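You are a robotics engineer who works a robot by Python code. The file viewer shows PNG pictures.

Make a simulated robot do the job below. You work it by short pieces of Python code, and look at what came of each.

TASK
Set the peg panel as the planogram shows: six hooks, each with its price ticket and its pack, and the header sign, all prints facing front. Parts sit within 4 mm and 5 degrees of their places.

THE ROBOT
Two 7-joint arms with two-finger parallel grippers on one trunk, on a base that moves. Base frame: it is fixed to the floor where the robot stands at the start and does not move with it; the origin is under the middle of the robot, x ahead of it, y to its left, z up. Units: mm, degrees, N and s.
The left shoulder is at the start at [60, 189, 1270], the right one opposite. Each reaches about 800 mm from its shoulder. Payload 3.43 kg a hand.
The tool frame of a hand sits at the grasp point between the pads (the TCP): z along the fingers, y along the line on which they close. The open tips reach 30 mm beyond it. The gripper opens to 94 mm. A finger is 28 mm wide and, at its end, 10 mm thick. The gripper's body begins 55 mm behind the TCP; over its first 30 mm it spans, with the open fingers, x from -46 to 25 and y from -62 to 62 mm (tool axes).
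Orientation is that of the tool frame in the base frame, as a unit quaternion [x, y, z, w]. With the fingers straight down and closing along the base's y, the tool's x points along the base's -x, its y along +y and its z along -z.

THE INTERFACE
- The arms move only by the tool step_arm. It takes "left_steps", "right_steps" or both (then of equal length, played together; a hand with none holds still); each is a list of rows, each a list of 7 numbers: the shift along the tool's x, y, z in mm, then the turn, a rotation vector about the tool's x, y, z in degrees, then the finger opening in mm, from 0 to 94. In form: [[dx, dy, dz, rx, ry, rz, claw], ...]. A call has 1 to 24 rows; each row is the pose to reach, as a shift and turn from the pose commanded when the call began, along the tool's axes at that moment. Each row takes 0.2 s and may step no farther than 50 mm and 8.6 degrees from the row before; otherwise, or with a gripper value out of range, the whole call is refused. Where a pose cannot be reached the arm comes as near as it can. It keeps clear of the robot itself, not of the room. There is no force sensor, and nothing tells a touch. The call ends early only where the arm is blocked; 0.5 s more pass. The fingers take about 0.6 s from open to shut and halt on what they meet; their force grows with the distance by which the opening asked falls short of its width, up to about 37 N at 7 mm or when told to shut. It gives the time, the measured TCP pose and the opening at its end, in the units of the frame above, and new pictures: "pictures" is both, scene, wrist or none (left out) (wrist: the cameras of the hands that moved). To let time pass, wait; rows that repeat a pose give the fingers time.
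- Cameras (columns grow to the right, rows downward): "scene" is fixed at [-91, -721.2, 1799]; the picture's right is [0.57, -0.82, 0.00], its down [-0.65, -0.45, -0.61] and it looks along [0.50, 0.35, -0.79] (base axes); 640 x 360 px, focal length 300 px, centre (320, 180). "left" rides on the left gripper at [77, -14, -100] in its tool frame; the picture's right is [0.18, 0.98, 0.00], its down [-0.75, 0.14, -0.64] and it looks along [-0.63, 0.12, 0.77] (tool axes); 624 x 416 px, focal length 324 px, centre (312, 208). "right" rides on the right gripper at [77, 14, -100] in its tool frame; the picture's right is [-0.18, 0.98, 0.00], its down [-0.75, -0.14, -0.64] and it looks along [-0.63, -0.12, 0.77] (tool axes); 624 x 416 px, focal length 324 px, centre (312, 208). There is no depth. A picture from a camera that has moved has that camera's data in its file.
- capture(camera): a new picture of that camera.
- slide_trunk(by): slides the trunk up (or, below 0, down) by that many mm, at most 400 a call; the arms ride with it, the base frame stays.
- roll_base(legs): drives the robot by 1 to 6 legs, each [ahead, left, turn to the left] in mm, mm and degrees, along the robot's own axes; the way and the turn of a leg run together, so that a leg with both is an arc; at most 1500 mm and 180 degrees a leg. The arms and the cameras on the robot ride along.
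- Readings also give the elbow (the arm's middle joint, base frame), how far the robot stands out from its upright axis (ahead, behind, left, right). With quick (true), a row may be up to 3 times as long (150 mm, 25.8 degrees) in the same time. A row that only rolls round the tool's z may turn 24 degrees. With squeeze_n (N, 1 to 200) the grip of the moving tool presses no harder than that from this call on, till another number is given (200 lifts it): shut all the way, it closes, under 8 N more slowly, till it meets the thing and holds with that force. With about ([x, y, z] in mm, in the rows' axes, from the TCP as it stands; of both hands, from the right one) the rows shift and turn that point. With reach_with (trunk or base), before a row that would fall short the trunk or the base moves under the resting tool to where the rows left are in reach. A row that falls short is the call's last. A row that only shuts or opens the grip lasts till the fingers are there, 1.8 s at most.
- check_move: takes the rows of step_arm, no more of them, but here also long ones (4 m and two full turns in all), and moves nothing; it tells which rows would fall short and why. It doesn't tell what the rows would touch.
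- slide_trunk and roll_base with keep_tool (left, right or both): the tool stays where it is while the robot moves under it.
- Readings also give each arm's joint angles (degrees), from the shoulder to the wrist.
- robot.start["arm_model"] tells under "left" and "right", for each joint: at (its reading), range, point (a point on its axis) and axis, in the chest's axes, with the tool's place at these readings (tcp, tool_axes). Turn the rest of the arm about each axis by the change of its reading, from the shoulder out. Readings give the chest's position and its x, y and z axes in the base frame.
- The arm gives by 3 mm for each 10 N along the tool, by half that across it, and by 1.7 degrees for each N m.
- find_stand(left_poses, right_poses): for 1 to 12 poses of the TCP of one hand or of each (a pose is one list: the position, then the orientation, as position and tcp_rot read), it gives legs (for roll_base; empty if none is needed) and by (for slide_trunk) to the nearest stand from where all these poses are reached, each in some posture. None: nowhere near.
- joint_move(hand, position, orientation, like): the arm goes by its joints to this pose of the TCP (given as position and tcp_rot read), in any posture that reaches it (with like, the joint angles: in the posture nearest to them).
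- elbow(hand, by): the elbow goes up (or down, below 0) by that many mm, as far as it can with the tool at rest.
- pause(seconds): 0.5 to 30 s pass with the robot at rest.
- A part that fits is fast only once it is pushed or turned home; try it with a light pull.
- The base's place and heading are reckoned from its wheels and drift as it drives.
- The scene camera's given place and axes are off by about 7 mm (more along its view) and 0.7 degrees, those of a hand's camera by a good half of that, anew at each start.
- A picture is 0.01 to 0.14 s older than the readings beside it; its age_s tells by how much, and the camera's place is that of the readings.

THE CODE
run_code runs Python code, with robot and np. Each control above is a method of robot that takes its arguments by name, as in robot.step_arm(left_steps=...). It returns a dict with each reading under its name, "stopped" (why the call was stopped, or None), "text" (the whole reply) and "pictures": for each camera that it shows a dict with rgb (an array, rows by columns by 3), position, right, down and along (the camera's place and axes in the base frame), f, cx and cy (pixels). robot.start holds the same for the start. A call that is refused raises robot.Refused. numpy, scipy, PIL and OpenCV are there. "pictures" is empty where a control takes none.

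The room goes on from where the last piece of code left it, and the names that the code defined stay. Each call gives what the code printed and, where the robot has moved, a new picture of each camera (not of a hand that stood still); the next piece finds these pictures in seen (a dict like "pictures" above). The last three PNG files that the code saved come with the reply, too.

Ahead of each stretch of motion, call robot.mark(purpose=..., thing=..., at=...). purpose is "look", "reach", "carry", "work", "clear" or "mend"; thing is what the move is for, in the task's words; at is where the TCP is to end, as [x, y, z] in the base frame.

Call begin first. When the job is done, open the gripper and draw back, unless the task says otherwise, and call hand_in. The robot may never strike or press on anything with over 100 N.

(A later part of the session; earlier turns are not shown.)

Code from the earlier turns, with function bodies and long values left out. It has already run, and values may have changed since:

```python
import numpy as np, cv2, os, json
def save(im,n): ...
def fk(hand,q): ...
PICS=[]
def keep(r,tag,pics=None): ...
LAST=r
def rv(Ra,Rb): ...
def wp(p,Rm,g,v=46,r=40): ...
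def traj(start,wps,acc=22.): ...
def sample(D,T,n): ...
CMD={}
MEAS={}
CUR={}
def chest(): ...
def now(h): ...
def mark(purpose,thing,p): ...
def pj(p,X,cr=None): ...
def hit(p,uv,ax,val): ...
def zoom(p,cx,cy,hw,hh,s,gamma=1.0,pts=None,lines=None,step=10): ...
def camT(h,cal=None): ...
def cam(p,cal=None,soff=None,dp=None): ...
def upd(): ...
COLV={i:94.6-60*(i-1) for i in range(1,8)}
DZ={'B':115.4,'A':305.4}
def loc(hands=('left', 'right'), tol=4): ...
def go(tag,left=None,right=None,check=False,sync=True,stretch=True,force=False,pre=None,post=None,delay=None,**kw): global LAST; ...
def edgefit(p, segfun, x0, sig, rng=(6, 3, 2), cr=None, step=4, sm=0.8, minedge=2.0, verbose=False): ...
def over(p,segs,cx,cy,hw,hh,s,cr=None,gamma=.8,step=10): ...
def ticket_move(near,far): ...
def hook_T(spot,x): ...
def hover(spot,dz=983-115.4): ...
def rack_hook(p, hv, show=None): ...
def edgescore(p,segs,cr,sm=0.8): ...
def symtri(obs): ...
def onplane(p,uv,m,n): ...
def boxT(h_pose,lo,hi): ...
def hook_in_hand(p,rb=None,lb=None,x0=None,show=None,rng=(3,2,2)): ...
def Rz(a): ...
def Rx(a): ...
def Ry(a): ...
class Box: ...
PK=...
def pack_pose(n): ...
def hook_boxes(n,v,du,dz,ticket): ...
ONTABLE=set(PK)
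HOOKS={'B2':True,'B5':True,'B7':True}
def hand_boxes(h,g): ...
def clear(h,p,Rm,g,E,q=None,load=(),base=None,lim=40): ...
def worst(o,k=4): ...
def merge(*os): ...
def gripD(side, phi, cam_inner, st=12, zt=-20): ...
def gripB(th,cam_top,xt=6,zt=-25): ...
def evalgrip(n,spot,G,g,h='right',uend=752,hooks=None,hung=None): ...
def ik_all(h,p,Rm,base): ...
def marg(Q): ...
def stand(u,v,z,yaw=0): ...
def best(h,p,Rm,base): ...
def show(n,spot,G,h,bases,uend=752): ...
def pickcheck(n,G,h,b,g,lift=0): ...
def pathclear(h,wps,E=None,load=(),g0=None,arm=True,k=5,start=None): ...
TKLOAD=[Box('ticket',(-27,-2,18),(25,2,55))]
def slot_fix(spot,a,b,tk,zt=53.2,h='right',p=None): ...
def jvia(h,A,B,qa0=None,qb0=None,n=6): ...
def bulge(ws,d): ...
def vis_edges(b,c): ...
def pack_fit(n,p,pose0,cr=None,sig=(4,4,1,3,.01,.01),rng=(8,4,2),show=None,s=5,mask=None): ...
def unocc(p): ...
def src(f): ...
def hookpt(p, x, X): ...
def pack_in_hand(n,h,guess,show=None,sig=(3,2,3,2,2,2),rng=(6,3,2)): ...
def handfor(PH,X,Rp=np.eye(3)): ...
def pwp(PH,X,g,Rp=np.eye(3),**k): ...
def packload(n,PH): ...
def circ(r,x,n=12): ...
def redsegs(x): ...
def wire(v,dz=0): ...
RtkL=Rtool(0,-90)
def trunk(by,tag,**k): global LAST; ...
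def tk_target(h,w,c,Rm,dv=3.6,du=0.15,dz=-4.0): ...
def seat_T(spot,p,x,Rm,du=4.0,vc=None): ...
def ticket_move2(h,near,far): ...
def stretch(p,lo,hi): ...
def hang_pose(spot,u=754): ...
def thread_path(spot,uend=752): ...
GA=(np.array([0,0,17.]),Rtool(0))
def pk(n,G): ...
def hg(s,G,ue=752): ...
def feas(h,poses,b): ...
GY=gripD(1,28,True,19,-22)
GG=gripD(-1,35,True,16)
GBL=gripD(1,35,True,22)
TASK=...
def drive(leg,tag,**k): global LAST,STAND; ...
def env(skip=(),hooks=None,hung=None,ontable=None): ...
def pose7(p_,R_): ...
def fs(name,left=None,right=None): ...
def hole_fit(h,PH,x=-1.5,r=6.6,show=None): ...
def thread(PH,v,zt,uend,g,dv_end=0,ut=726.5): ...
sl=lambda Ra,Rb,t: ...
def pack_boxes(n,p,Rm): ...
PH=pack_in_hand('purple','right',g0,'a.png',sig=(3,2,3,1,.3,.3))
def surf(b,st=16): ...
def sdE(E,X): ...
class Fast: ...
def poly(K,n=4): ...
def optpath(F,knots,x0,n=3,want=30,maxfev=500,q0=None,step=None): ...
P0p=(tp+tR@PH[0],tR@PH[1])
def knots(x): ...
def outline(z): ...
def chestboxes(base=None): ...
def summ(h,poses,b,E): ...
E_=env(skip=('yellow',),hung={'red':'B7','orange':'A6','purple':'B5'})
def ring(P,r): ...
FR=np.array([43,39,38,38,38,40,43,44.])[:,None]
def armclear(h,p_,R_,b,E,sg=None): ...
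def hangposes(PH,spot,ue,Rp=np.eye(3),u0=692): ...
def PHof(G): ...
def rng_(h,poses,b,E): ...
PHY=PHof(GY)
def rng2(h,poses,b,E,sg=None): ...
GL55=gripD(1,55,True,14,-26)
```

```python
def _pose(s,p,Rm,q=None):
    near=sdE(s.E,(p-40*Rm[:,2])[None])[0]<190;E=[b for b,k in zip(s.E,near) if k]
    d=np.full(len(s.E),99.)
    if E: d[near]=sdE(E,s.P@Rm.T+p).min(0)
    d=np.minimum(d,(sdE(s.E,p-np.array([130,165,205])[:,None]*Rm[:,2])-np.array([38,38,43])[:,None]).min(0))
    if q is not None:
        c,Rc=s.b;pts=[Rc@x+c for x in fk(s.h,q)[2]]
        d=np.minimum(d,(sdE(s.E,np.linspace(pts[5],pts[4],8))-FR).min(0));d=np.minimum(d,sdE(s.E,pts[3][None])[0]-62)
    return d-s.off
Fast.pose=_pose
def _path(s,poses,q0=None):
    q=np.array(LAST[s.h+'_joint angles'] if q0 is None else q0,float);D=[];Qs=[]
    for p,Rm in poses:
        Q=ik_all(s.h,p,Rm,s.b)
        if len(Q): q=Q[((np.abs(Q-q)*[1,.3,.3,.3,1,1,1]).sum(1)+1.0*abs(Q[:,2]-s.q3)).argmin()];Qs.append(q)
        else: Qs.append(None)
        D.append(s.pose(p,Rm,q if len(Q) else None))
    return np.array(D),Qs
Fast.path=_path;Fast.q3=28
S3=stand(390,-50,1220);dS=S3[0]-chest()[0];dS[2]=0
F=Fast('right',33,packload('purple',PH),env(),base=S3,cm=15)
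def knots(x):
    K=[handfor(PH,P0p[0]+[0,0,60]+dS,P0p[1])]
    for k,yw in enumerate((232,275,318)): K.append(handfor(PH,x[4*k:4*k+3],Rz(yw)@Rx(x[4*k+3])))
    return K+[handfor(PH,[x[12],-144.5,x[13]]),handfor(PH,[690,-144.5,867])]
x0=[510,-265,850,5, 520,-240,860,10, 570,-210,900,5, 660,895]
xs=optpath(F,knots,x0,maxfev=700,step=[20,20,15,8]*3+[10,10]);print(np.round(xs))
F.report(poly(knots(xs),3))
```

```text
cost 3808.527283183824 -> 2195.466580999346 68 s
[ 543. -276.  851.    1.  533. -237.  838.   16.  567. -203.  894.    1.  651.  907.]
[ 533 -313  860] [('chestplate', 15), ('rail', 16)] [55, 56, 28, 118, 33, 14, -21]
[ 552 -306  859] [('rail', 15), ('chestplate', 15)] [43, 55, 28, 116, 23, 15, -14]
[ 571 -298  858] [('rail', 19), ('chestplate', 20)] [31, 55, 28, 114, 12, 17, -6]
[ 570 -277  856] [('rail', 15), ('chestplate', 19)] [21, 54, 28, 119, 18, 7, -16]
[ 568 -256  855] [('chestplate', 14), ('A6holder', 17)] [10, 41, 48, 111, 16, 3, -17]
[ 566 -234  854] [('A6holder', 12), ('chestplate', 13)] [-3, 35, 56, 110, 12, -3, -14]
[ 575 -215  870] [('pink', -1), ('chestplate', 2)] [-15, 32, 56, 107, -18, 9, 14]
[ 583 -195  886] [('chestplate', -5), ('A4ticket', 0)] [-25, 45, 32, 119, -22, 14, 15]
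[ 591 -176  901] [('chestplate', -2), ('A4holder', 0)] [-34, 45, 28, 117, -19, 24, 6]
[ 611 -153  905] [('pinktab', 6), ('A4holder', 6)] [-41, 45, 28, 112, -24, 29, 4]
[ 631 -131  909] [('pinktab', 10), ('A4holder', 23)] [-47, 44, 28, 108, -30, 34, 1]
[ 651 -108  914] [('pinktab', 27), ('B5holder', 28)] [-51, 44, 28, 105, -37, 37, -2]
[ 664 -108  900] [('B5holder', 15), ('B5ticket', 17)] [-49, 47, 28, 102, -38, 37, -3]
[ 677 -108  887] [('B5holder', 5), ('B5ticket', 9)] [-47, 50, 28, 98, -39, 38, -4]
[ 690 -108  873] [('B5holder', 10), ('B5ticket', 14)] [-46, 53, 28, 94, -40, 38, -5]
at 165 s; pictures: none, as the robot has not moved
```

```python
mark('carry','purple pack (drawer pulls) and orange price ticket',MEAS['right'][0]+[0,0,110])
trunk(110,'puUp')
PH2=pack_in_hand('purple','right',PH,None,sig=(3,2,3,1,.5,.5))
H=hover('A6')+[0,1,4]
wl=[wp([686,175,1190],RtkL,0),wp([698,-150,1198],RtkL,0),wp(H,RtkL,0,v=25)]
pathclear('left',wl,env(),load=TKLOAD,k=6)
go('x',left=wl,check=2)
```

```text
trunk None 112.10000000000014 [ 437.23 -105.1  1332.7 ]
puUp {'left': 131, 'right': 132}
  left meas [ 666.39  222.1  1098.16] -cmd [-4.67 -4.84 -2.44] rot [-0.1   0.19  0.53] grip 3.0 q [39.6, 20.8, 21.8, 138.8, 2.7, -1.6, -132.3]
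  right meas [ 562.46 -376.39  909.15] -cmd [ 0.07 -0.17 -0.73] rot [ 0.   -0.12  0.14] grip 22.2 q [67.6, 55.4, 50.8, 93.7, 31.4, 16.4, -17.9]
edges 11 med res 1.06 sd [0.21 2.   1.15 0.4  0.5  0.5 ]
purple fit [ 1.18 -0.01  3.83 -1.6  -0.01  0.03]
pack in tool [28.49 -1.24 22.91]
left clearance [('ticket', 'A6holder', 6.6), ('ticket', 'A6upwire', 12.8), ('ticket', 'A4ticket', 17.5), ('ticket', 'A1ticket', 21.9), ('ticket', 'A4holder', 27.6), ('ticket', 'A1holder', 28.6)] end q [-53.  22.  16. 108.  -0.  34. -37.]
x 13 rows: every row is in reach
0 [[669, 216, 1109]]
1 [[675, 201, 1140]]
2 [[683, 176, 1177]]
3 [[688, 133, 1191]]
4 [[689, 88, 1192]]
5 [[691, 42, 1193]]
6 [[693, -4, 1194]]
7 [[694, -50, 1196]]
8 [[696, -96, 1197]]
9 [[699, -140, 1196]]
10 [[705, -171, 1190]]
11 [[713, -193, 1181]]
12 [[717, -205, 1177]]
at 167 s; pictures: scene, right, left
```

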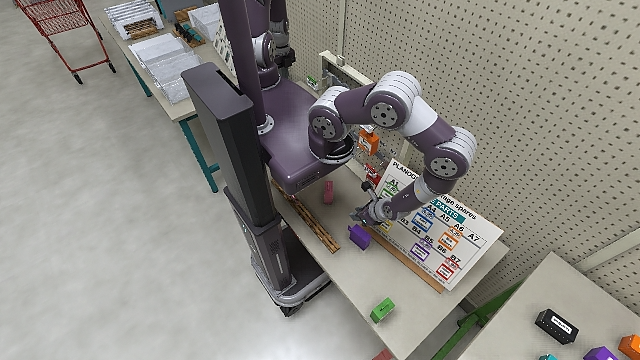

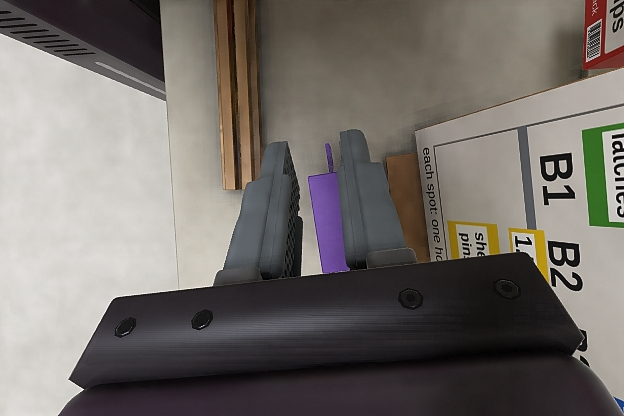

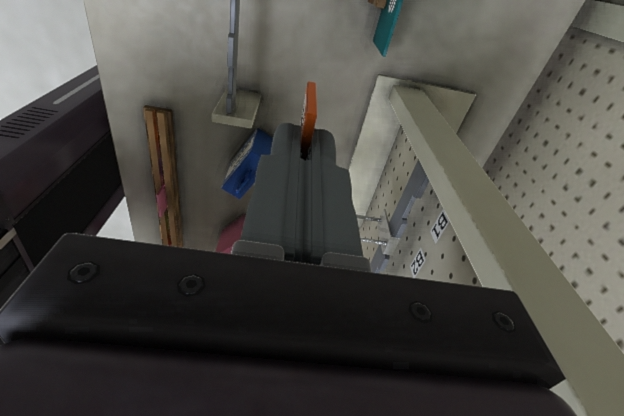

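```python
sc=keep(LAST,'fell',{'scene':robot.capture(camera='scene')['pictures']['scene']})['scene']
save(zoom(sc,362,228,35,35,14,.8,step=10),'a.png')
save(zoom(CUR['right'],325,205,60,80,6,.8,step=10),'b.png')
save(zoom(PICS[129],315,160,90,80,6,.6,step=10),'c.png')
print(LAST['text'])
```

```text
t: 167.4
left_position: [702.4, 14.4, 1097.9]
left_tcp_rot: [0.807, 0.591, 0.002, -0.001]
left_grip_width: 3.0
left_joint angles: [39.6, 20.8, 21.8, 138.8, 2.7, -1.6, -132.3]
left_elbow: [675.4, 4.4, 1572.6]
right_position: [425.4, -526.3, 909.3]
right_tcp_rot: [0.732, 0.612, 0.23, -0.193]
right_grip_width: 22.2
right_joint angles: [67.6, 55.4, 50.8, 93.7, 31.4, 16.4, -17.9]
right_elbow: [411.0, -700.5, 1343.3]
trunk travel left (down, up): [-907.0, 83.0]
robot x, y, heading: [385.5, -230.8, -17.3]
stands out: [295.0, 235.0, 432.0, 513.0]
chest position: [386.0, -230.7, 1332.7]
chest axes: [[0.9539, -0.3001, -0.0008], [0.3001, 0.9539, 0.0003], [0.0007, -0.0005, 1.0]]
at 167 s; pictures: a.png, b.png, c.png
```

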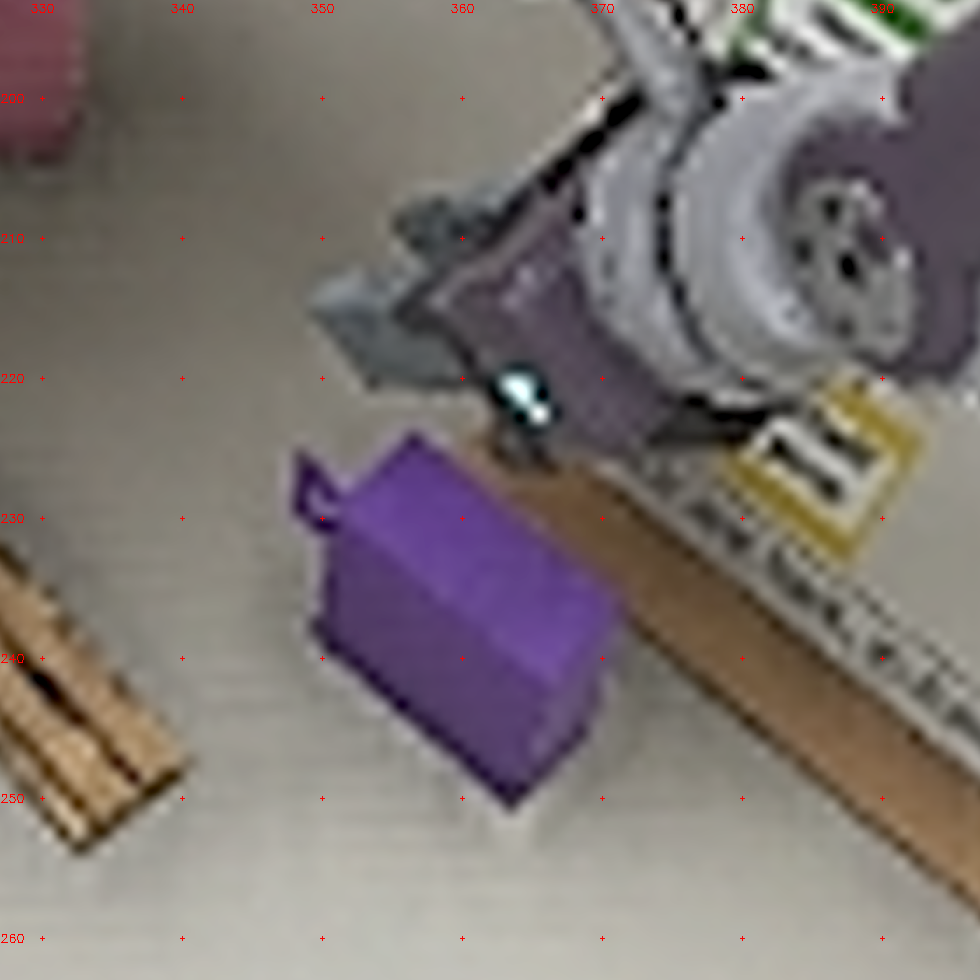

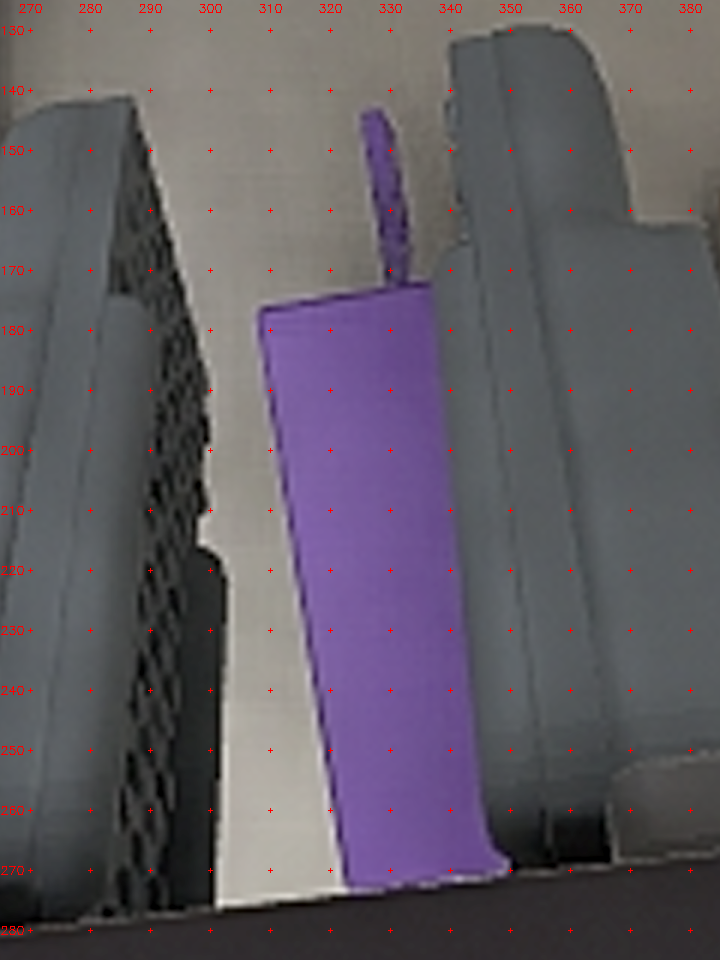

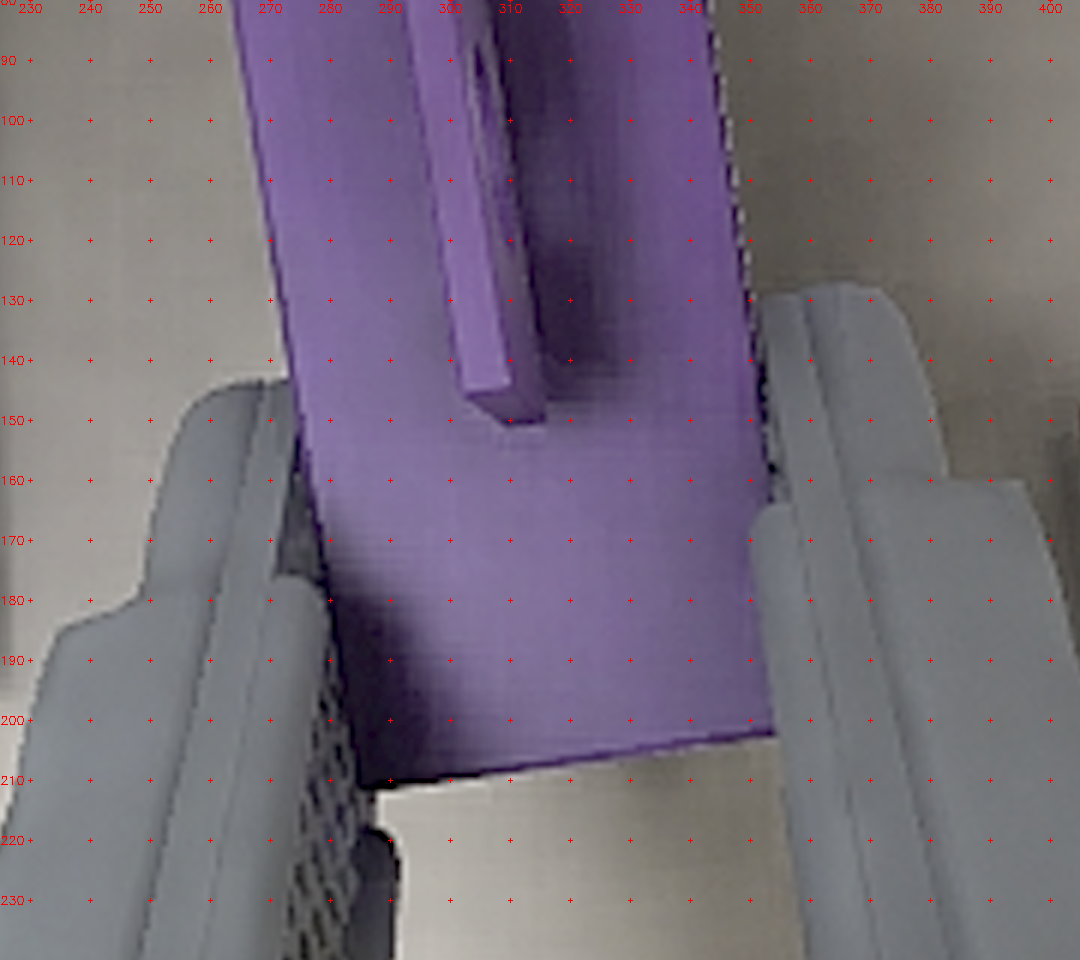

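```python
# lying pose: pack +y up, pack z (tab) towards +v
p=CUR['right']
A=hit(p,(308,176.5),2,799.5);B=hit(p,(322.5,273),2,799.5);print(A,B,np.degrees(np.arctan2(-(A-B)[0],(A-B)[1])))
Rl=Rz(7.7)@Rz(180)@Rx(90);print(np.round(Rl,2))
o=A+Rl@np.array([-16.5,-39.75,0]);print(o)
PL=pack_fit('purple',p,(o,Rl),sig=(3,.5,3,.01,3,.01),rng=(5,3,2),mask=unocc(p),show='a.png');print(PL)
PS=pack_fit('purple',sc,PL,sig=(3,.5,3,.01,3,.01),rng=(2,2),show='b.png');print(PS[0])
_env1=env
LYING={'purple':PL}
def env(skip=(),hooks=None,hung=None,ontable=None):
    E=_env1(skip,hooks,hung,ontable)
    for n,P in LYING.items():
        if n not in skip: E+=pack_boxes(n,*P)
    return E
pp,pR=pack_pose('yellow')
for ph,st,zt in ((20,-4,-50),(28,-7,-50),(35,-8,-48)):
    G=gripD(1,ph,True,st,zt);Gp=pp+pR@G[0];GR=pR@G[1]
    print(ph,[rng2('right',[(Gp-d*GR[:,2],GR)],chest(),env(skip=('yellow',))) for d in (0,40,85,130)],worst(merge(*[clear('right',Gp-d*GR[:,2],GR,54,env()) for d in (0,40,85,130)]),5))
```

```text
[ 544.83 -366.21  799.5 ] [ 554.25 -439.55  799.5 ] 7.319104230534721
[[-0.99  0.   -0.13]
 [-0.13 -0.    0.99]
 [ 0.    1.    0.  ]]
[ 561.18 -364.    759.75]
edges 17 med res 0.24 sd [0.15 0.5  0.53 0.01 0.25 0.01]
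purple fit [ 0.28  0.03 -0.04  0.   -0.34 -0.  ]
(array([ 560.91, -364.08,  759.78]), array([[-0.99,  0.  , -0.13],
       [-0.13, -0.  ,  0.99],
       [ 0.  ,  1.  ,  0.  ]]))
edges 9 med res 0.01 sd [1.22 0.5  3.   0.01 1.58 0.01]
purple fit [ 0.97 -0.01  0.   -0.   -0.31 -0.  ]
[ 559.95 -364.21  759.77]
20 ['(21, 17.. 24 postR c210)', '(27, 36.. 46 postR c200)', '(30, 58.. 63 postR c193)', '(30, 81.. 84 postR c194)'] [('finger', 'yellow', 8.7), ('block', 'yellowtab', 8.8), ('tip', 'yellow', 10.7), ('tip', 'table', 19.5), ('finger', 'yellowtab', 23.7)]
28 ['(28, 21.. 24 plano c212)', '(34, 30.. 35 plano c204)', '(34, 34.. 35 plano c201)', '(32, 52.. 52 plano c196)'] [('finger', 'yellow', 8.7), ('block', 'yellowtab', 9.1), ('tip', 'yellow', 10.7), ('tip', 'table', 17.7), ('block', 'yellow', 23.5)]
35 ['           .            ', '(35,  8.. 15 plano c205)', '(32,  9..  9 plano c205)', '(32, 22.. 23 plano c204)'] [('finger', 'yellow', 8.7), ('tip', 'yellow', 10.7), ('wrist', 'plano', 10.9), ('block', 'yellowtab', 12.5), ('tip', 'table', 18.3)]
at 167 s; pictures: a.png, b.png
```

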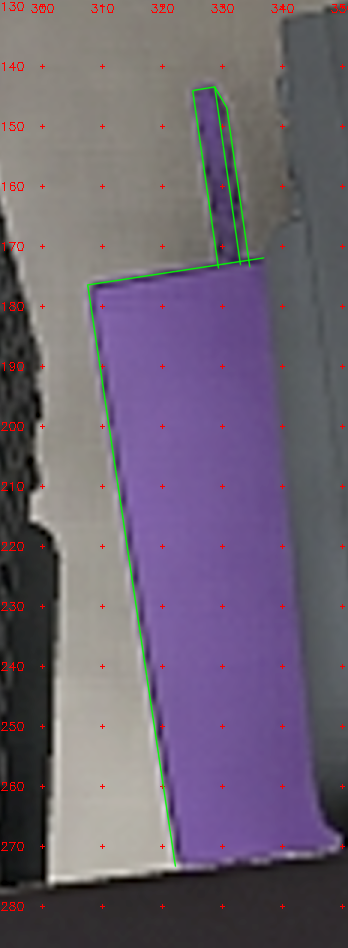

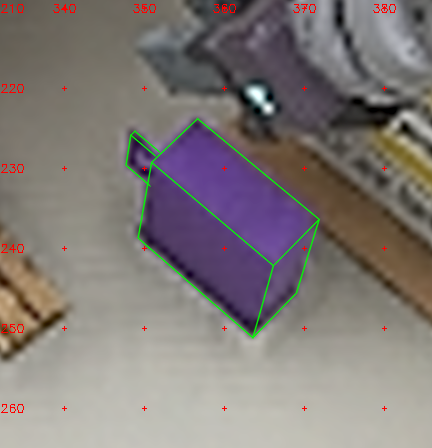

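```python
GY2=gripD(1,24,True,-5,-48)
pp,pR=pack_pose('yellow');Gp=pp+pR@GY2[0];GR=pR@GY2[1];pre=Gp-75*GR[:,2];print(Gp,pre)
tp,tR=MEAS['right']
wr=[wp([625,-440,1020],sl(tR,GR,.25),50),wp([750,-470,1095],sl(tR,GR,.6),54),wp([890,-480,1080],GR,54),wp(pre+[-8,-14,90],GR,54),wp(pre,GR,54,v=30)]
def rep(h,wps,g,load=(),E=None,cm=15,q3=28):
    F=Fast(h,g,load,env() if E is None else E,cm=cm);F.q3=q3;D,T_=traj(now(h),wps);F.report([x[:2] for x in sample(D,T_,int(T_[-1])+1)])
rep('right',wr,54)
go('x',left=wl,right=wr,check=True)
```

```text
[ 940.25 -412.52  773.71] [ 925.65 -439.31  842.22]
[ 568 -382  919] [('chestplate', 84), ('column', 84)] [67, 55, 48, 96, 33, 17, -18]
[ 583 -398  946] [('chestplate', 84), ('column', 84)] [66, 56, 36, 106, 37, 18, -19]
[ 603 -418  982] [('chestplate', 49), ('column', 84)] [65, 52, 28, 113, 35, 22, -13]
[ 628 -437 1016] [('chestplate', 74), ('column', 84)] [63, 45, 28, 113, 33, 28, -4]
[ 662 -449 1042] [('column', 84), ('plano', 88)] [58, 39, 28, 111, 33, 33, 4]
[ 701 -458 1066] [('plano', 68), ('column', 84)] [54, 35, 28, 107, 35, 37, 13]
[ 741 -467 1086] [('plano', 63), ('column', 84)] [50, 33, 28, 103, 35, 41, 22]
[ 786 -473 1091] [('plano', 68), ('column', 84)] [45, 33, 28, 97, 37, 42, 31]
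[ 831 -476 1086] [('plano', 62), ('column', 84)] [41, 36, 28, 90, 38, 42, 39]
[ 875 -478 1076] [('plano', 70), ('column', 84)] [37, 41, 28, 81, 38, 41, 48]
[ 898 -473 1039] [('plano', 68), ('column', 84)] [35, 48, 28, 75, 40, 39, 50]
[ 906 -465  995] [('plano', 63), ('wall', 77)] [33, 55, 28, 70, 43, 37, 48]
[ 914 -457  951] [('plano', 50), ('wall', 69)] [32, 63, 28, 64, 45, 35, 47]
[ 919 -451  914] [('plano', 46), ('wall', 64)] [31, 70, 28, 57, 46, 35, 47]
[ 922 -446  883] [('yellowtab', 49), ('plano', 52)] [30, 76, 28, 51, 45, 35, 48]
[ 925 -441  855] [('yellowtab', 30), ('yellow', 31)] [29, 82, 28, 43, 44, 36, 50]
[ 926 -439  842] [('yellow', 20), ('yellowtab', 26)] [29, 85, 28, 39, 44, 36, 52]
x 17 rows: every row is in reach
at 167 s; pictures: scene
```

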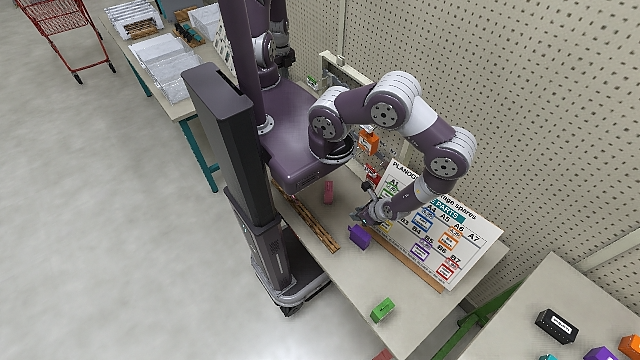

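```python
assert go('x',right=wr+[wp(Gp,GR,54,v=30)],check=True)
mark('reach','yellow pack (shelf pins); orange price ticket to A6',pre)
go('preYe',left=wl,right=wr)
loc(('left',),5)
p=CUR['right']
Po=pack_fit('yellow',p,pack_pose('yellow'),sig=(4,4,2,3,.01,.01),rng=(10,5,2),mask=unocc(p),show='c.png');print(Po[0],np.degrees(np.arctan2(Po[1][1,0],Po[1][0,0])))
save(zoom(stretch(CUR['left'],30,220),312,76,22,26,18,1,step=5),'a.png')
```

```text
x 20 rows: every row is in reach
17 rows, t 171.9
preYe {'left': 134, 'right': 135}
  left meas [ 718.17 -207.34 1176.65] -cmd [ 1.42 -2.44 -0.35] rot [-0.07 -0.02  0.06] grip 3.0 q [-52.7, 24.8, 9.0, 112.8, 0.0, 33.3, -37.2]
  right meas [ 925.95 -438.44  844.66] -cmd [0.3  0.87 2.44] rot [0.22 0.25 0.08] grip 53.3 q [29.0, 87.6, 16.5, 51.8, 47.6, 33.9, 46.9]
holes 134 7 28
  left loc [ 717.11 -207.86 1176.75] -cmd [ 0.36 -2.96 -0.25] rot [-0.03 -0.09  0.13] dp [-0.62 -0.29  0.02 -0.06  0.04 -0.04]
edges 35 med res 0.17 sd [0.07 0.2  0.73 0.21 0.01 0.01]
yellow fit [-0.03  0.62  4.15 -0.55 -0.   -0.  ]
[ 943.43 -406.76  798.45] 150.85093589359826
at 172 s; pictures: scene, right, left, c.png, a.png
```

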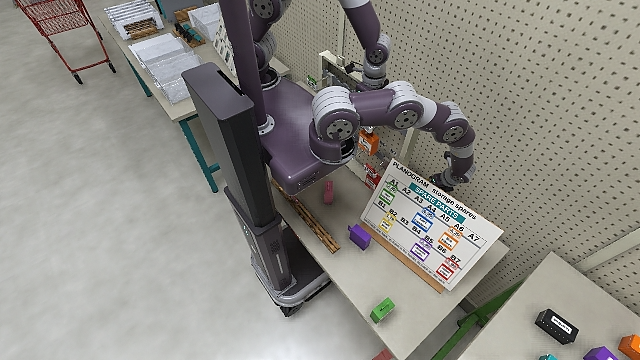

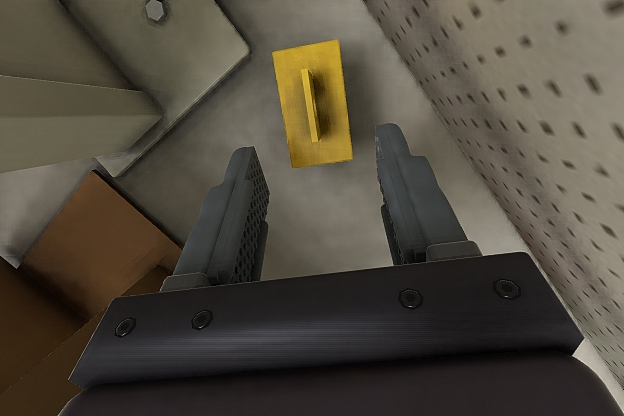

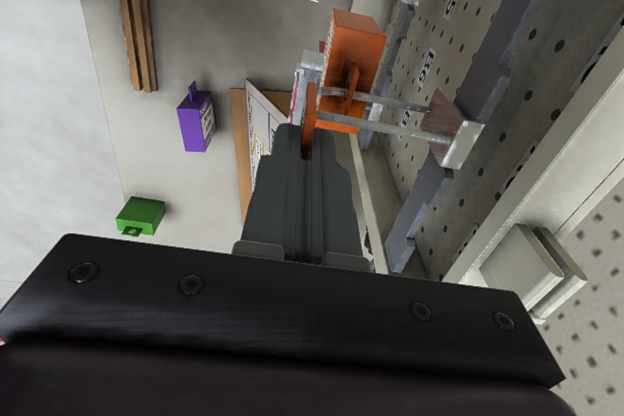

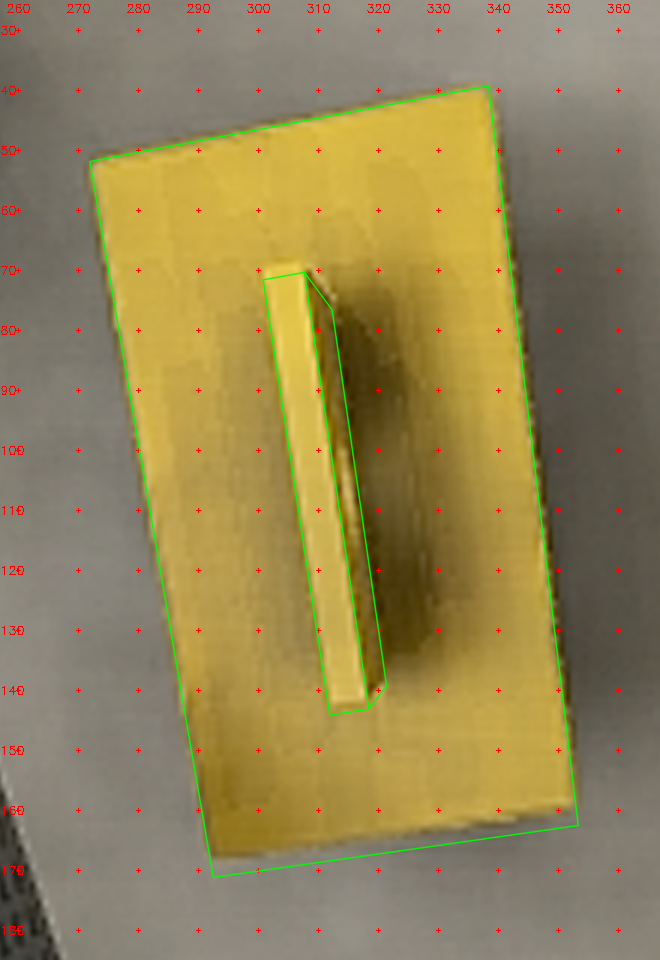

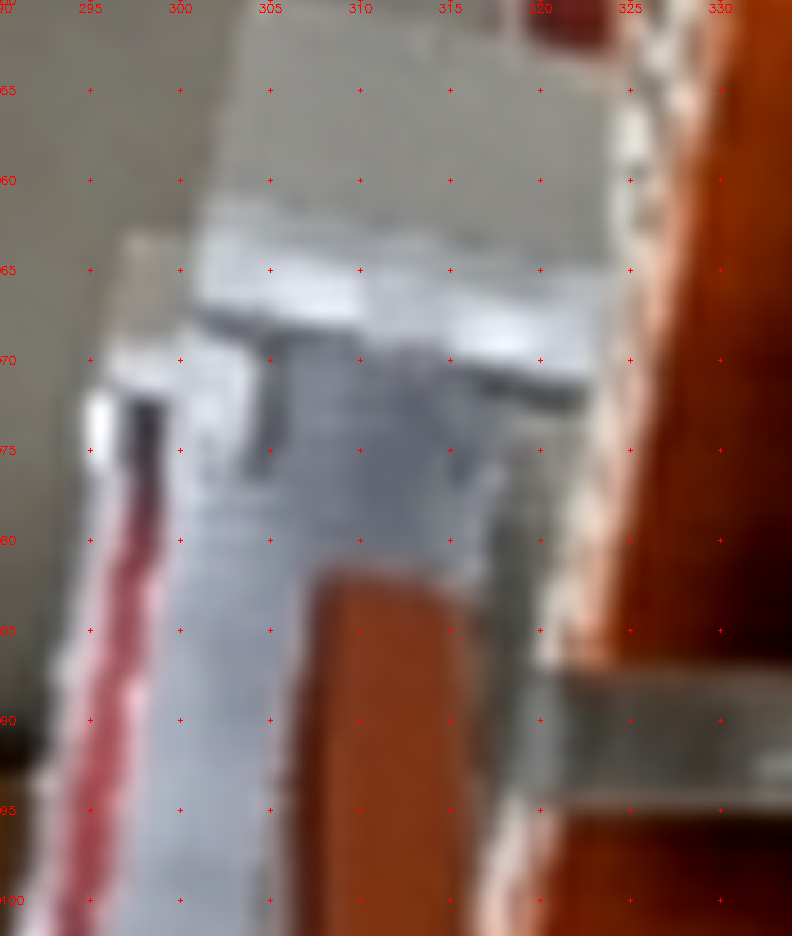

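```python
w,c=slot_fix('A6',(301.2,60.8),(323.7,65.3),(311.7,82.0),h='left')
Tt=tk_target('left',w,c,RtkL,dv=-3.3,du=0.0);print(Tt)
wl=[wp(Tt+[0,0,11],RtkL,0,v=5,r=1),wp(Tt,RtkL,0,v=6)]
PK['yellow']=(943.5,-406.4,150.9,59.4);Po=(np.array([943.5,-406.4,796.5]),Rz(150.9))
Gp=Po[0]+Po[1]@GY2[0];GR=Po[1]@GY2[1]
wr=[wp(Gp,GR,54,v=24)]
mark('reach','yellow pack (shelf pins); orange price ticket into holder A6',Gp)
go('grYe',left=wl,right=wr,post={'right':0})
loc(('left',),5)
save(zoom(stretch(CUR['left'],20,220),312,88,22,26,16,1.0,step=5),'b.png')
tp,tR=MEAS['right'];g0=(tR.T@(Po[0]-tp),tR.T@Po[1])
PH=pack_in_hand('yellow','right',g0,'a.png',sig=(3,2,3,1,.5,.5))
```

```text
wall [ 710.96 -177.41 1111.7 ] [ 721.98 -177.32 1111.7 ] len 11.02 ticket corner [ 717.06 -182.4  1123.51] diff [ 0.59 -5.04 11.81]
[ 716.61 -206.21 1160.9 ]
6 rows, t 173.8
grYe {'left': 136, 'right': 137}
  left meas [ 716.37 -205.47 1161.94] -cmd [-0.24  0.74  1.04] rot [ 0.13 -0.28 -0.24] grip 3.0 q [-52.3, 26.0, 10.3, 113.0, 0.3, 30.5, -37.5]
  right meas [ 939.15 -413.07  773.79] -cmd [-0.85 -0.37 -2.12] rot [ 0.36  0.21 -0.17] grip 35.3 q [25.1, 110.1, 5.3, 34.1, 42.7, 37.2, 57.5]
holes 136 26 28
  left loc [ 717.04 -204.92 1161.92] -cmd [0.43 1.29 1.02] rot [ 0.08 -0.21 -0.26] dp [ 0.41  0.34  0.06  0.07 -0.05  0.01]
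edges 51 med res 0.24 sd [0.08 0.09 0.39 0.19 0.19 0.48]
yellow fit [ 1.18  0.24 -9.09 -0.54  1.1  -1.73]
pack in tool [12.46 -0.73 -9.33]
at 174 s; pictures: scene, right, left, b.png, a.png
```

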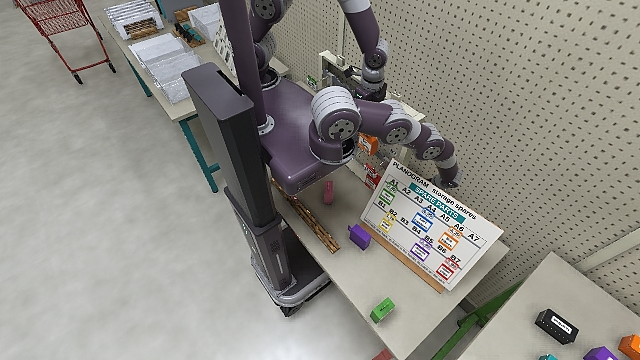

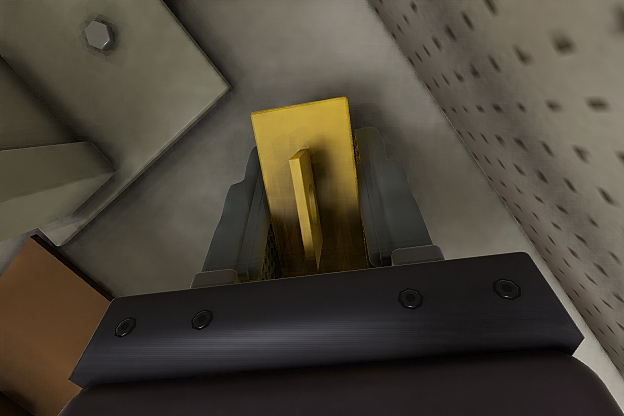

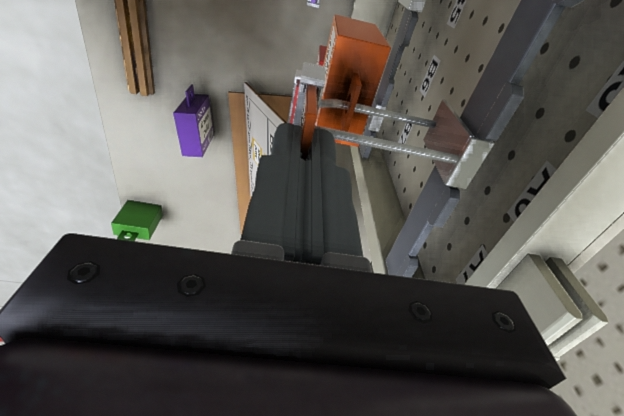

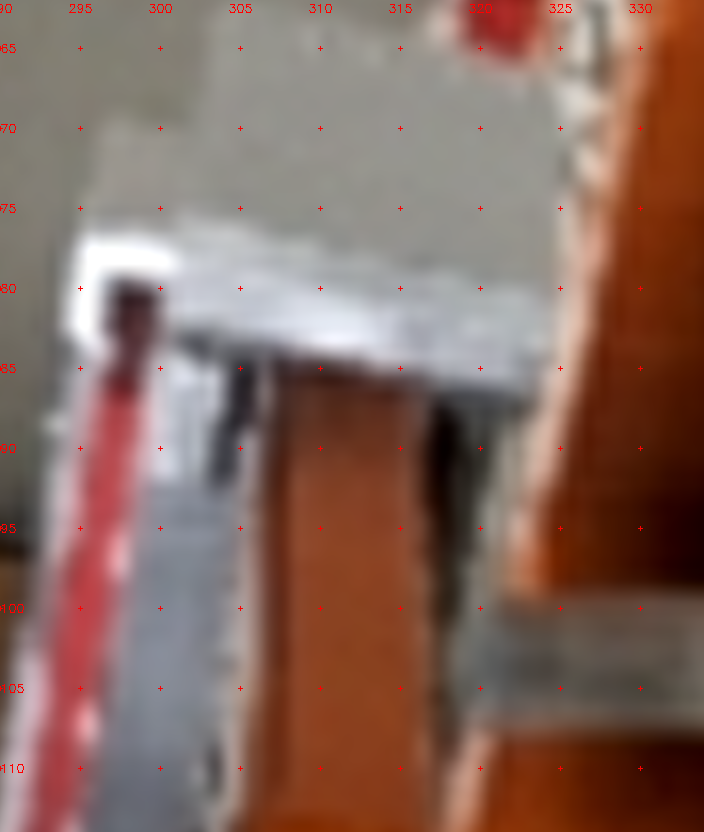

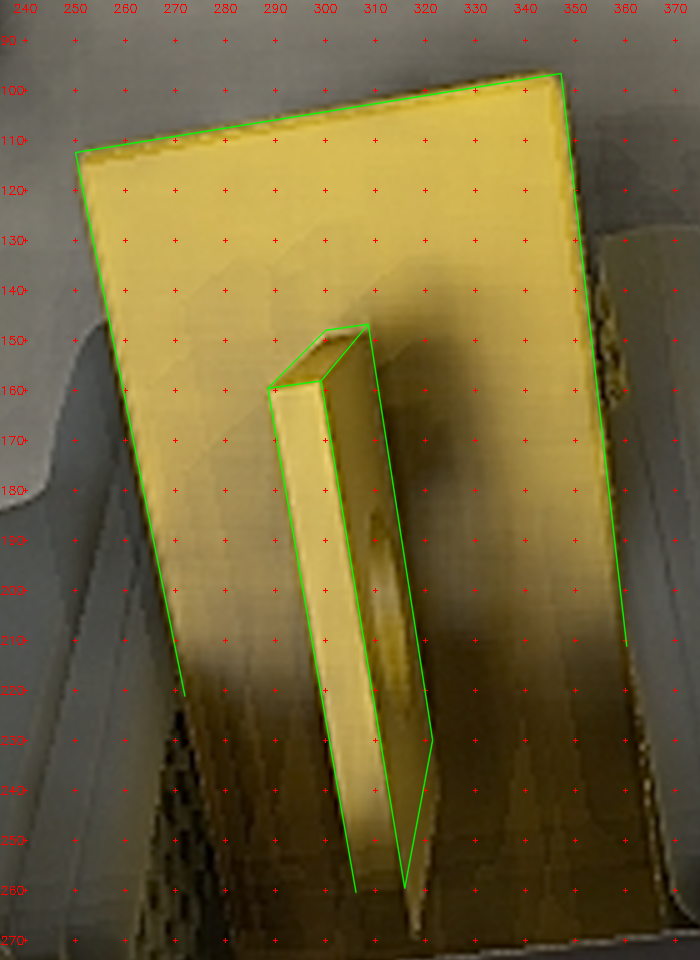

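```python
def pack_fit2(p,pose0,W0,cr=None,sig=(4,4,4,2,.3,.3,1,2,.3,.3,.3),rng=(8,4,2,2),show=None,mask=None,D0=32.5,H0=74.3):
    cr=cam(p) if cr is None else cr;p0,R0=pose0;cl=R0.T@(cr[0]-p0);E=[]
    dims=lambda x:[((-(D0+x[6])/2,-(W0+x[7])/2,-H0-x[8]),((D0+x[6])/2,(W0+x[7])/2,0)),((-1.5,-16-x[9]/2,0),(1.5,16+x[9]/2,24+x[10]))]
    BB=[Box('b',*d) for d in dims(np.zeros(11))]
    for j,b in enumerate(BB):
        for A,B in vis_edges(b,cl):
            for k in range(3):
                a_,b_=A+(B-A)*k/3,A+(B-A)*(k+1)/3;m=(a_+b_)/2+b.c;X=m+np.linspace(.01,.3,60)[:,None]*(cl-m)
                if all(o.sd(X).min()>-0.2 for o in BB) and (mask is None or mask(p0+R0@m)): E.append((j,a_/b.h,b_/b.h))
    J=np.array([e[0] for e in E]);Un=np.array([e[1:] for e in E])
    def ps(x): return p0+R0@x[:3],R0@Rz(x[3])@Ry(x[4])@Rx(x[5])
    def sf(x):
        d=np.array(dims(x));c_=d.mean(1)[J][:,None];h_=((d[:,1]-d[:,0])/2)[J][:,None];q,Rm=ps(x);return (c_+Un*h_)@Rm.T+q
    x=edgefit(p,sf,np.zeros(11),sig,rng=rng,cr=cr,verbose=True);print('shift',x[:6],'D,W,H,tabW,tabH',np.array([D0,W0,H0,32,24])+x[6:])
    if show:
        q=np.clip(pj(p,sf(x).reshape(-1,3),cr),0,[624,416]);c=(q.min(0)+q.max(0))/2;hw=(q.max(0)-q.min(0))/2+15
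        s=int(min(8,800/hw[0],500/hw[1]));save(over(p,sf(x),c[0],c[1],int(hw[0]),int(hw[1]),s,cr,step=20 if s<4 else 10),show)
    return ps(x)
P1=pack_fit2(PICS[135],(np.array([943.5,-406.4,794.3]),Rz(150.9)),58,mask=unocc(PICS[135]),show='a.png');print(P1[0])
f=unocc(CUR['right']);g0=(tR.T@(P1[0]-tp),tR.T@P1[1])
PH=pack_fit2(CUR['right'],g0,58,cr=camT('right'),mask=lambda X:f(X,True),show='b.png');print(PH[0],tp+tR@PH[0])
P3=pack_fit2(PICS[65],(np.array([943.7,-406.2,794.3]),Rz(151.4)),58,mask=unocc(PICS[65]));print(P3[0])
P4=pack_fit2(PICS[129],(np.array([558,-339.5,794.3]),Rz(187.3)),79.5,mask=unocc(PICS[129]));print(P4[0])
P4=pack_fit2(PICS[67],(np.array([557.2,-340,794.3]),Rz(187.7)),79.5,mask=unocc(PICS[67]));print(P4[0])
P4=pack_fit2(PICS[117],(np.array([941.3,-510.6,793.3]),Rz(-88.3)),69.7,mask=unocc(PICS[117]));print(P4[0])
```

```text
edges 37 med res 0.08 sd [0.27 0.16 3.48 0.19 0.2  0.3  0.68 1.19 0.3  0.3  0.3 ]
shift [ 0.12 -0.75  0.16 -0.03 -0.02  0.01] D,W,H,tabW,tabH [33.85 59.75 74.3  32.   23.98]
[ 943.76 -405.68  794.46]
edges 53 med res 0.18 sd [0.31 0.74 2.46 0.16 0.28 0.33 0.74 1.7  0.3  1.06 0.3 ]
shift [ 1.16  3.49 -7.65 -0.33  1.13 -0.1 ] D,W,H,tabW,tabH [33.37 64.62 74.3  34.74 24.01]
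[ 9.93 -0.85 -9.81] [ 941.04 -408.17  786.81]
edges 33 med res 0.06 sd [1.95 0.3  0.35 0.5  0.3  0.24 1.02 0.8  0.29 0.3  0.29]
shift [ 0.7  -0.05 -0.42 -0.02  0.04 -0.06] D,W,H,tabW,tabH [32.63 60.02 74.33 31.98 23.92]
[ 943.12 -405.82  793.88]
edges 52 med res 0.2 sd [0.42 0.91 4.27 0.18 0.25 0.31 1.03 2.49 0.3  0.3  0.3 ]
shift [  1.19  -2.97 -12.44  -0.28  -0.04  -0.05] D,W,H,tabW,tabH [35.54 86.94 74.3  31.99 23.96]
[ 556.45 -336.7   781.86]
edges 78 med res 0.14 sd [0.87 0.49 0.91 0.13 0.19 0.1  0.36 0.62 0.3  0.41 0.19]
shift [ 0.81  0.38  0.38 -0.07  0.07 -0.05] D,W,H,tabW,tabH [33.09 79.18 74.34 31.66 24.25]
[ 556.45 -340.48  794.68]
edges 58 med res 0.11 sd [0.66 0.12 0.96 0.18 0.19 0.14 0.35 0.52 0.3  0.27 0.18]
shift [ 1.46 -1.27  0.35 -0.35  0.22  0.04] D,W,H,tabW,tabH [33.1  68.97 74.33 31.91 24.04]
[ 940.07 -512.09  793.65]
at 174 s; pictures: a.png, b.png
```

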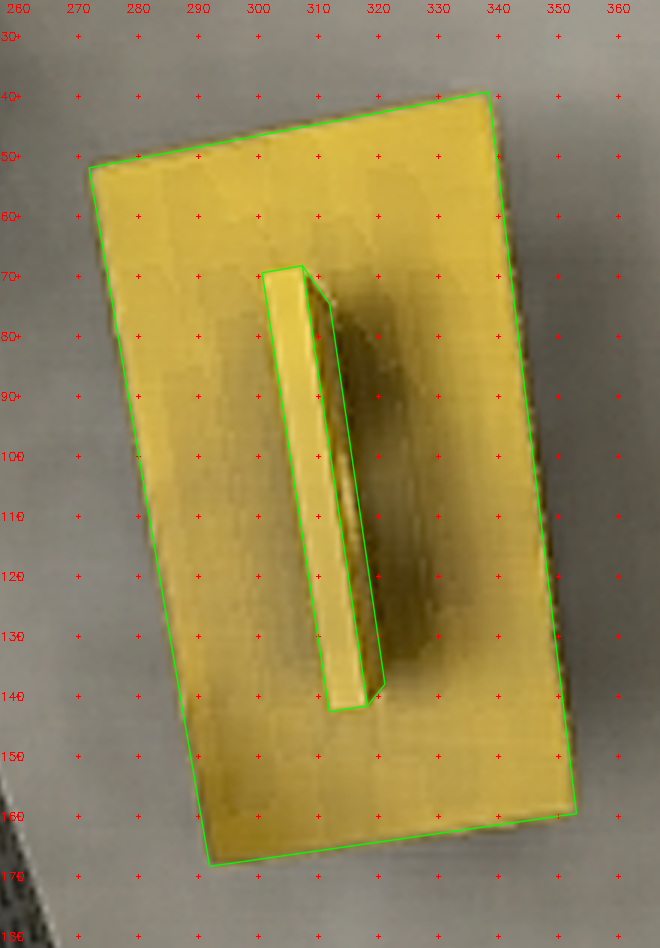

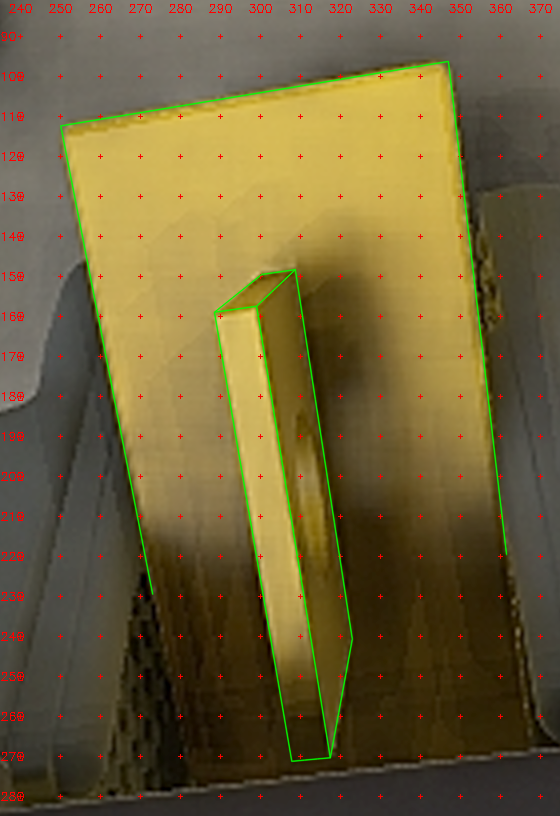

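```python
for i,a,b in ((135,(271.9,51.9),(338.4,39.4)),(135,(291.8,168.2),(353,159.5)),(137,(250.3,112.4),(347.2,96.6)),(129,(254.8,22.8),(333,5.2)),(127,(290,151),(352.5,141.3))):
    A,B=hit(PICS[i],a,2,794.3),hit(PICS[i],b,2,794.3);print(i,A,B,np.linalg.norm(A-B),cam(PICS[i])[0])
for i,n,P_,W_ in ((59,'red',(np.array([552.8,-567.6,793.5]),Rz(-1)),60),(61,'red',(np.array([552.4,-567.6,794.2]),Rz(-1)),58.5),(115,'orange',(np.array([941.7,-510.3,793.5]),Rz(-88.1)),70),(106,'blue',pack_pose('blue'),84.3),(91,'green',pack_pose('green'),70),(113,'green',pack_pose('green'),70)):
    print(i,n,pack_fit2(PICS[i],P_,W_,mask=unocc(PICS[i]),rng=(4,2,2),sig=(3,3,1,2,.3,.3,1,2,.1,.2,.2),D0=33)[0])
save(zoom(CUR['right'],310,180,90,100,5,.6),'a.png')
```

```text
135 [ 943.56 -371.3   794.3 ] [ 973.07 -387.82  794.3 ] 33.82042118243491 [ 952.59 -416.88  971.38]
135 [ 914.4  -423.42  794.3 ] [ 943.99 -439.97  794.3 ] 33.912386739699 [ 952.59 -416.88  971.38]
137 [ 944.08 -373.16  794.3 ] [ 971.12 -388.51  794.3 ] 31.090846649297674 [ 966.36 -391.36  900.48]
129 [ 537.08 -301.87  794.3 ] [ 569.37 -297.57  794.3 ] 32.57745175269978 [ 574.4  -366.25  931.02]
127 [ 545.94 -381.06  794.3 ] [ 579.32 -376.8   794.3 ] 33.64962921964614 [ 576.74 -395.15  968.41]
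edges 42 med res 0.16 sd [1.81 0.18 0.17 0.96 0.4  0.2  1.06 0.67 0.1  0.27 0.31]
shift [-0.14  0.04 -0.81 -0.42 -1.12 -0.24] D,W,H,tabW,tabH [33.23 59.83 74.3  31.89 24.21]
59 red [ 552.66 -567.56  792.69]
edges 50 med res 0.05 sd [0.93 0.1  0.09 0.61 0.32 0.11 1.74 0.17 0.1  0.3  0.43]
shift [ 0.39  0.16 -0.49 -0.77 -0.09 -0.05] D,W,H,tabW,tabH [32.34 58.37 74.3  31.03 24.3 ]
61 red [ 552.8  -567.44  793.71]
edges 49 med res 0.06 sd [0.5  0.11 1.04 0.24 0.16 0.19 0.27 0.46 0.1  0.18 0.18]
shift [ 1.61 -1.18  0.58 -0.43  0.51  0.17] D,W,H,tabW,tabH [33.09 69.43 74.31 32.   24.02]
115 orange [ 940.58 -511.95  794.08]
edges 53 med res 0.05 sd [1.16 0.12 0.72 0.31 0.32 0.17 0.54 0.41 0.1  0.21 0.13]
shift [ 0.24 -0.11  0.51 -0.29  0.33 -0.05] D,W,H,tabW,tabH [33.22 84.37 74.31 31.94 23.99]
106 blue [613.66  12.79 794.81]
edges 36 med res 0.04 sd [0.62 0.73 0.96 0.66 0.26 0.26 0.57 0.66 0.1  0.2  0.2 ]
shift [ 0.42 -0.86 -0.08 -0.33 -0.06  0.  ] D,W,H,tabW,tabH [33.4  69.06 74.3  32.   24.01]
91 green [ 443.46 -639.58  794.22]
edges 43 med res 0.05 sd [0.55 1.13 0.97 0.49 0.3  0.27 0.47 0.81 0.1  0.2  0.2 ]
shift [-1.82  0.32  0.21 -0.71 -0.18  0.  ] D,W,H,tabW,tabH [33.52 69.55 74.3  32.01 24.02]
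113 green [ 442.28 -641.82  794.51]
at 174 s; pictures: a.png
```

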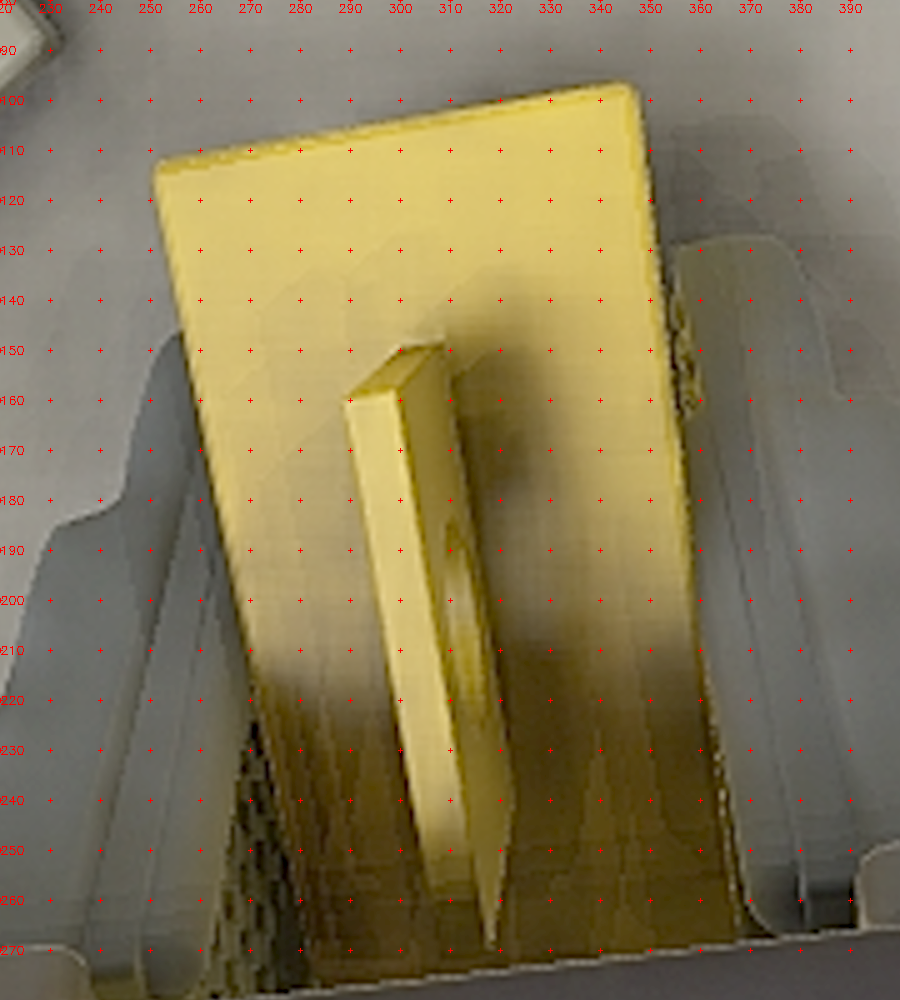

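```python
def inhand(n,h,guess,D0,W0,show=None,rng=(5,3,2),tilt=1.5):
    f=unocc(CUR[h]);P=pack_fit2(CUR[h],guess,W0,cr=camT(h),mask=lambda X:f(X,True),D0=D0,rng=rng,sig=(3,3,3,1.5,tilt,tilt,.15,.15,.05,.5,.05),show=show)
    print('in tool',P[0],'turn',rv(guess[1],P[1]));return P
PH=inhand('yellow','right',g0,31.1,60)
ONTABLE.discard('yellow');PK['yellow']=PK['yellow'][:3]+(60,)
wl=[wp(CMD['left'][0]+[-0.2,-0.8,-10.5],RtkL,0,v=7)]
wr=[wp(CMD['right'][0]+[0,0,30],CMD['right'][1],0,v=12)]
mark('carry','yellow pack (shelf pins); orange price ticket home',wr[0]['p'])
go('liftYe',left=wl,right=wr,sync=False,post={'left':14})
HOOKS['A6']=True
PH2=inhand('yellow','right',PH,31.1,60,'a.png')
```

```text
edges 56 med res 0.23 sd [0.08 0.09 0.53 0.16 0.17 0.56 0.15 0.15 0.05 0.32 0.05]
shift [ 0.27  1.53 -0.35 -0.33  0.74 -0.05] D,W,H,tabW,tabH [31.16 60.01 74.3  32.1  24.  ]
in tool [ 14.71   0.03 -15.67] turn [-0.05  0.74 -0.33]
5 rows, t 175.1
liftYe {'left': 138, 'right': 139}
  left meas [ 718.21 -204.8  1151.51] -cmd [1.8  2.21 1.11] rot [ 0.15 -0.19 -0.3 ] grip 13.9 q [-52.3, 27.4, 11.1, 112.5, 0.3, 29.0, -37.4]
  right meas [ 938.23 -410.16  805.38] -cmd [-1.77  2.53 -0.52] rot [ 0.12 -0.07 -0.09] grip 34.1 q [24.9, 97.6, 12.8, 43.8, 47.5, 33.4, 51.8]
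edges 54 med res 0.33 sd [0.11 0.11 0.69 0.22 0.29 0.81 0.16 0.17 0.05 0.44 0.05]
shift [ 0.38 -0.08 -3.45  0.17  0.33 -1.18] D,W,H,tabW,tabH [31.07 60.05 74.3  32.1  24.  ]
in tool [ 13.38  -0.29 -12.48] turn [-1.18  0.33  0.17]
at 175 s; pictures: scene, right, left, a.png
```

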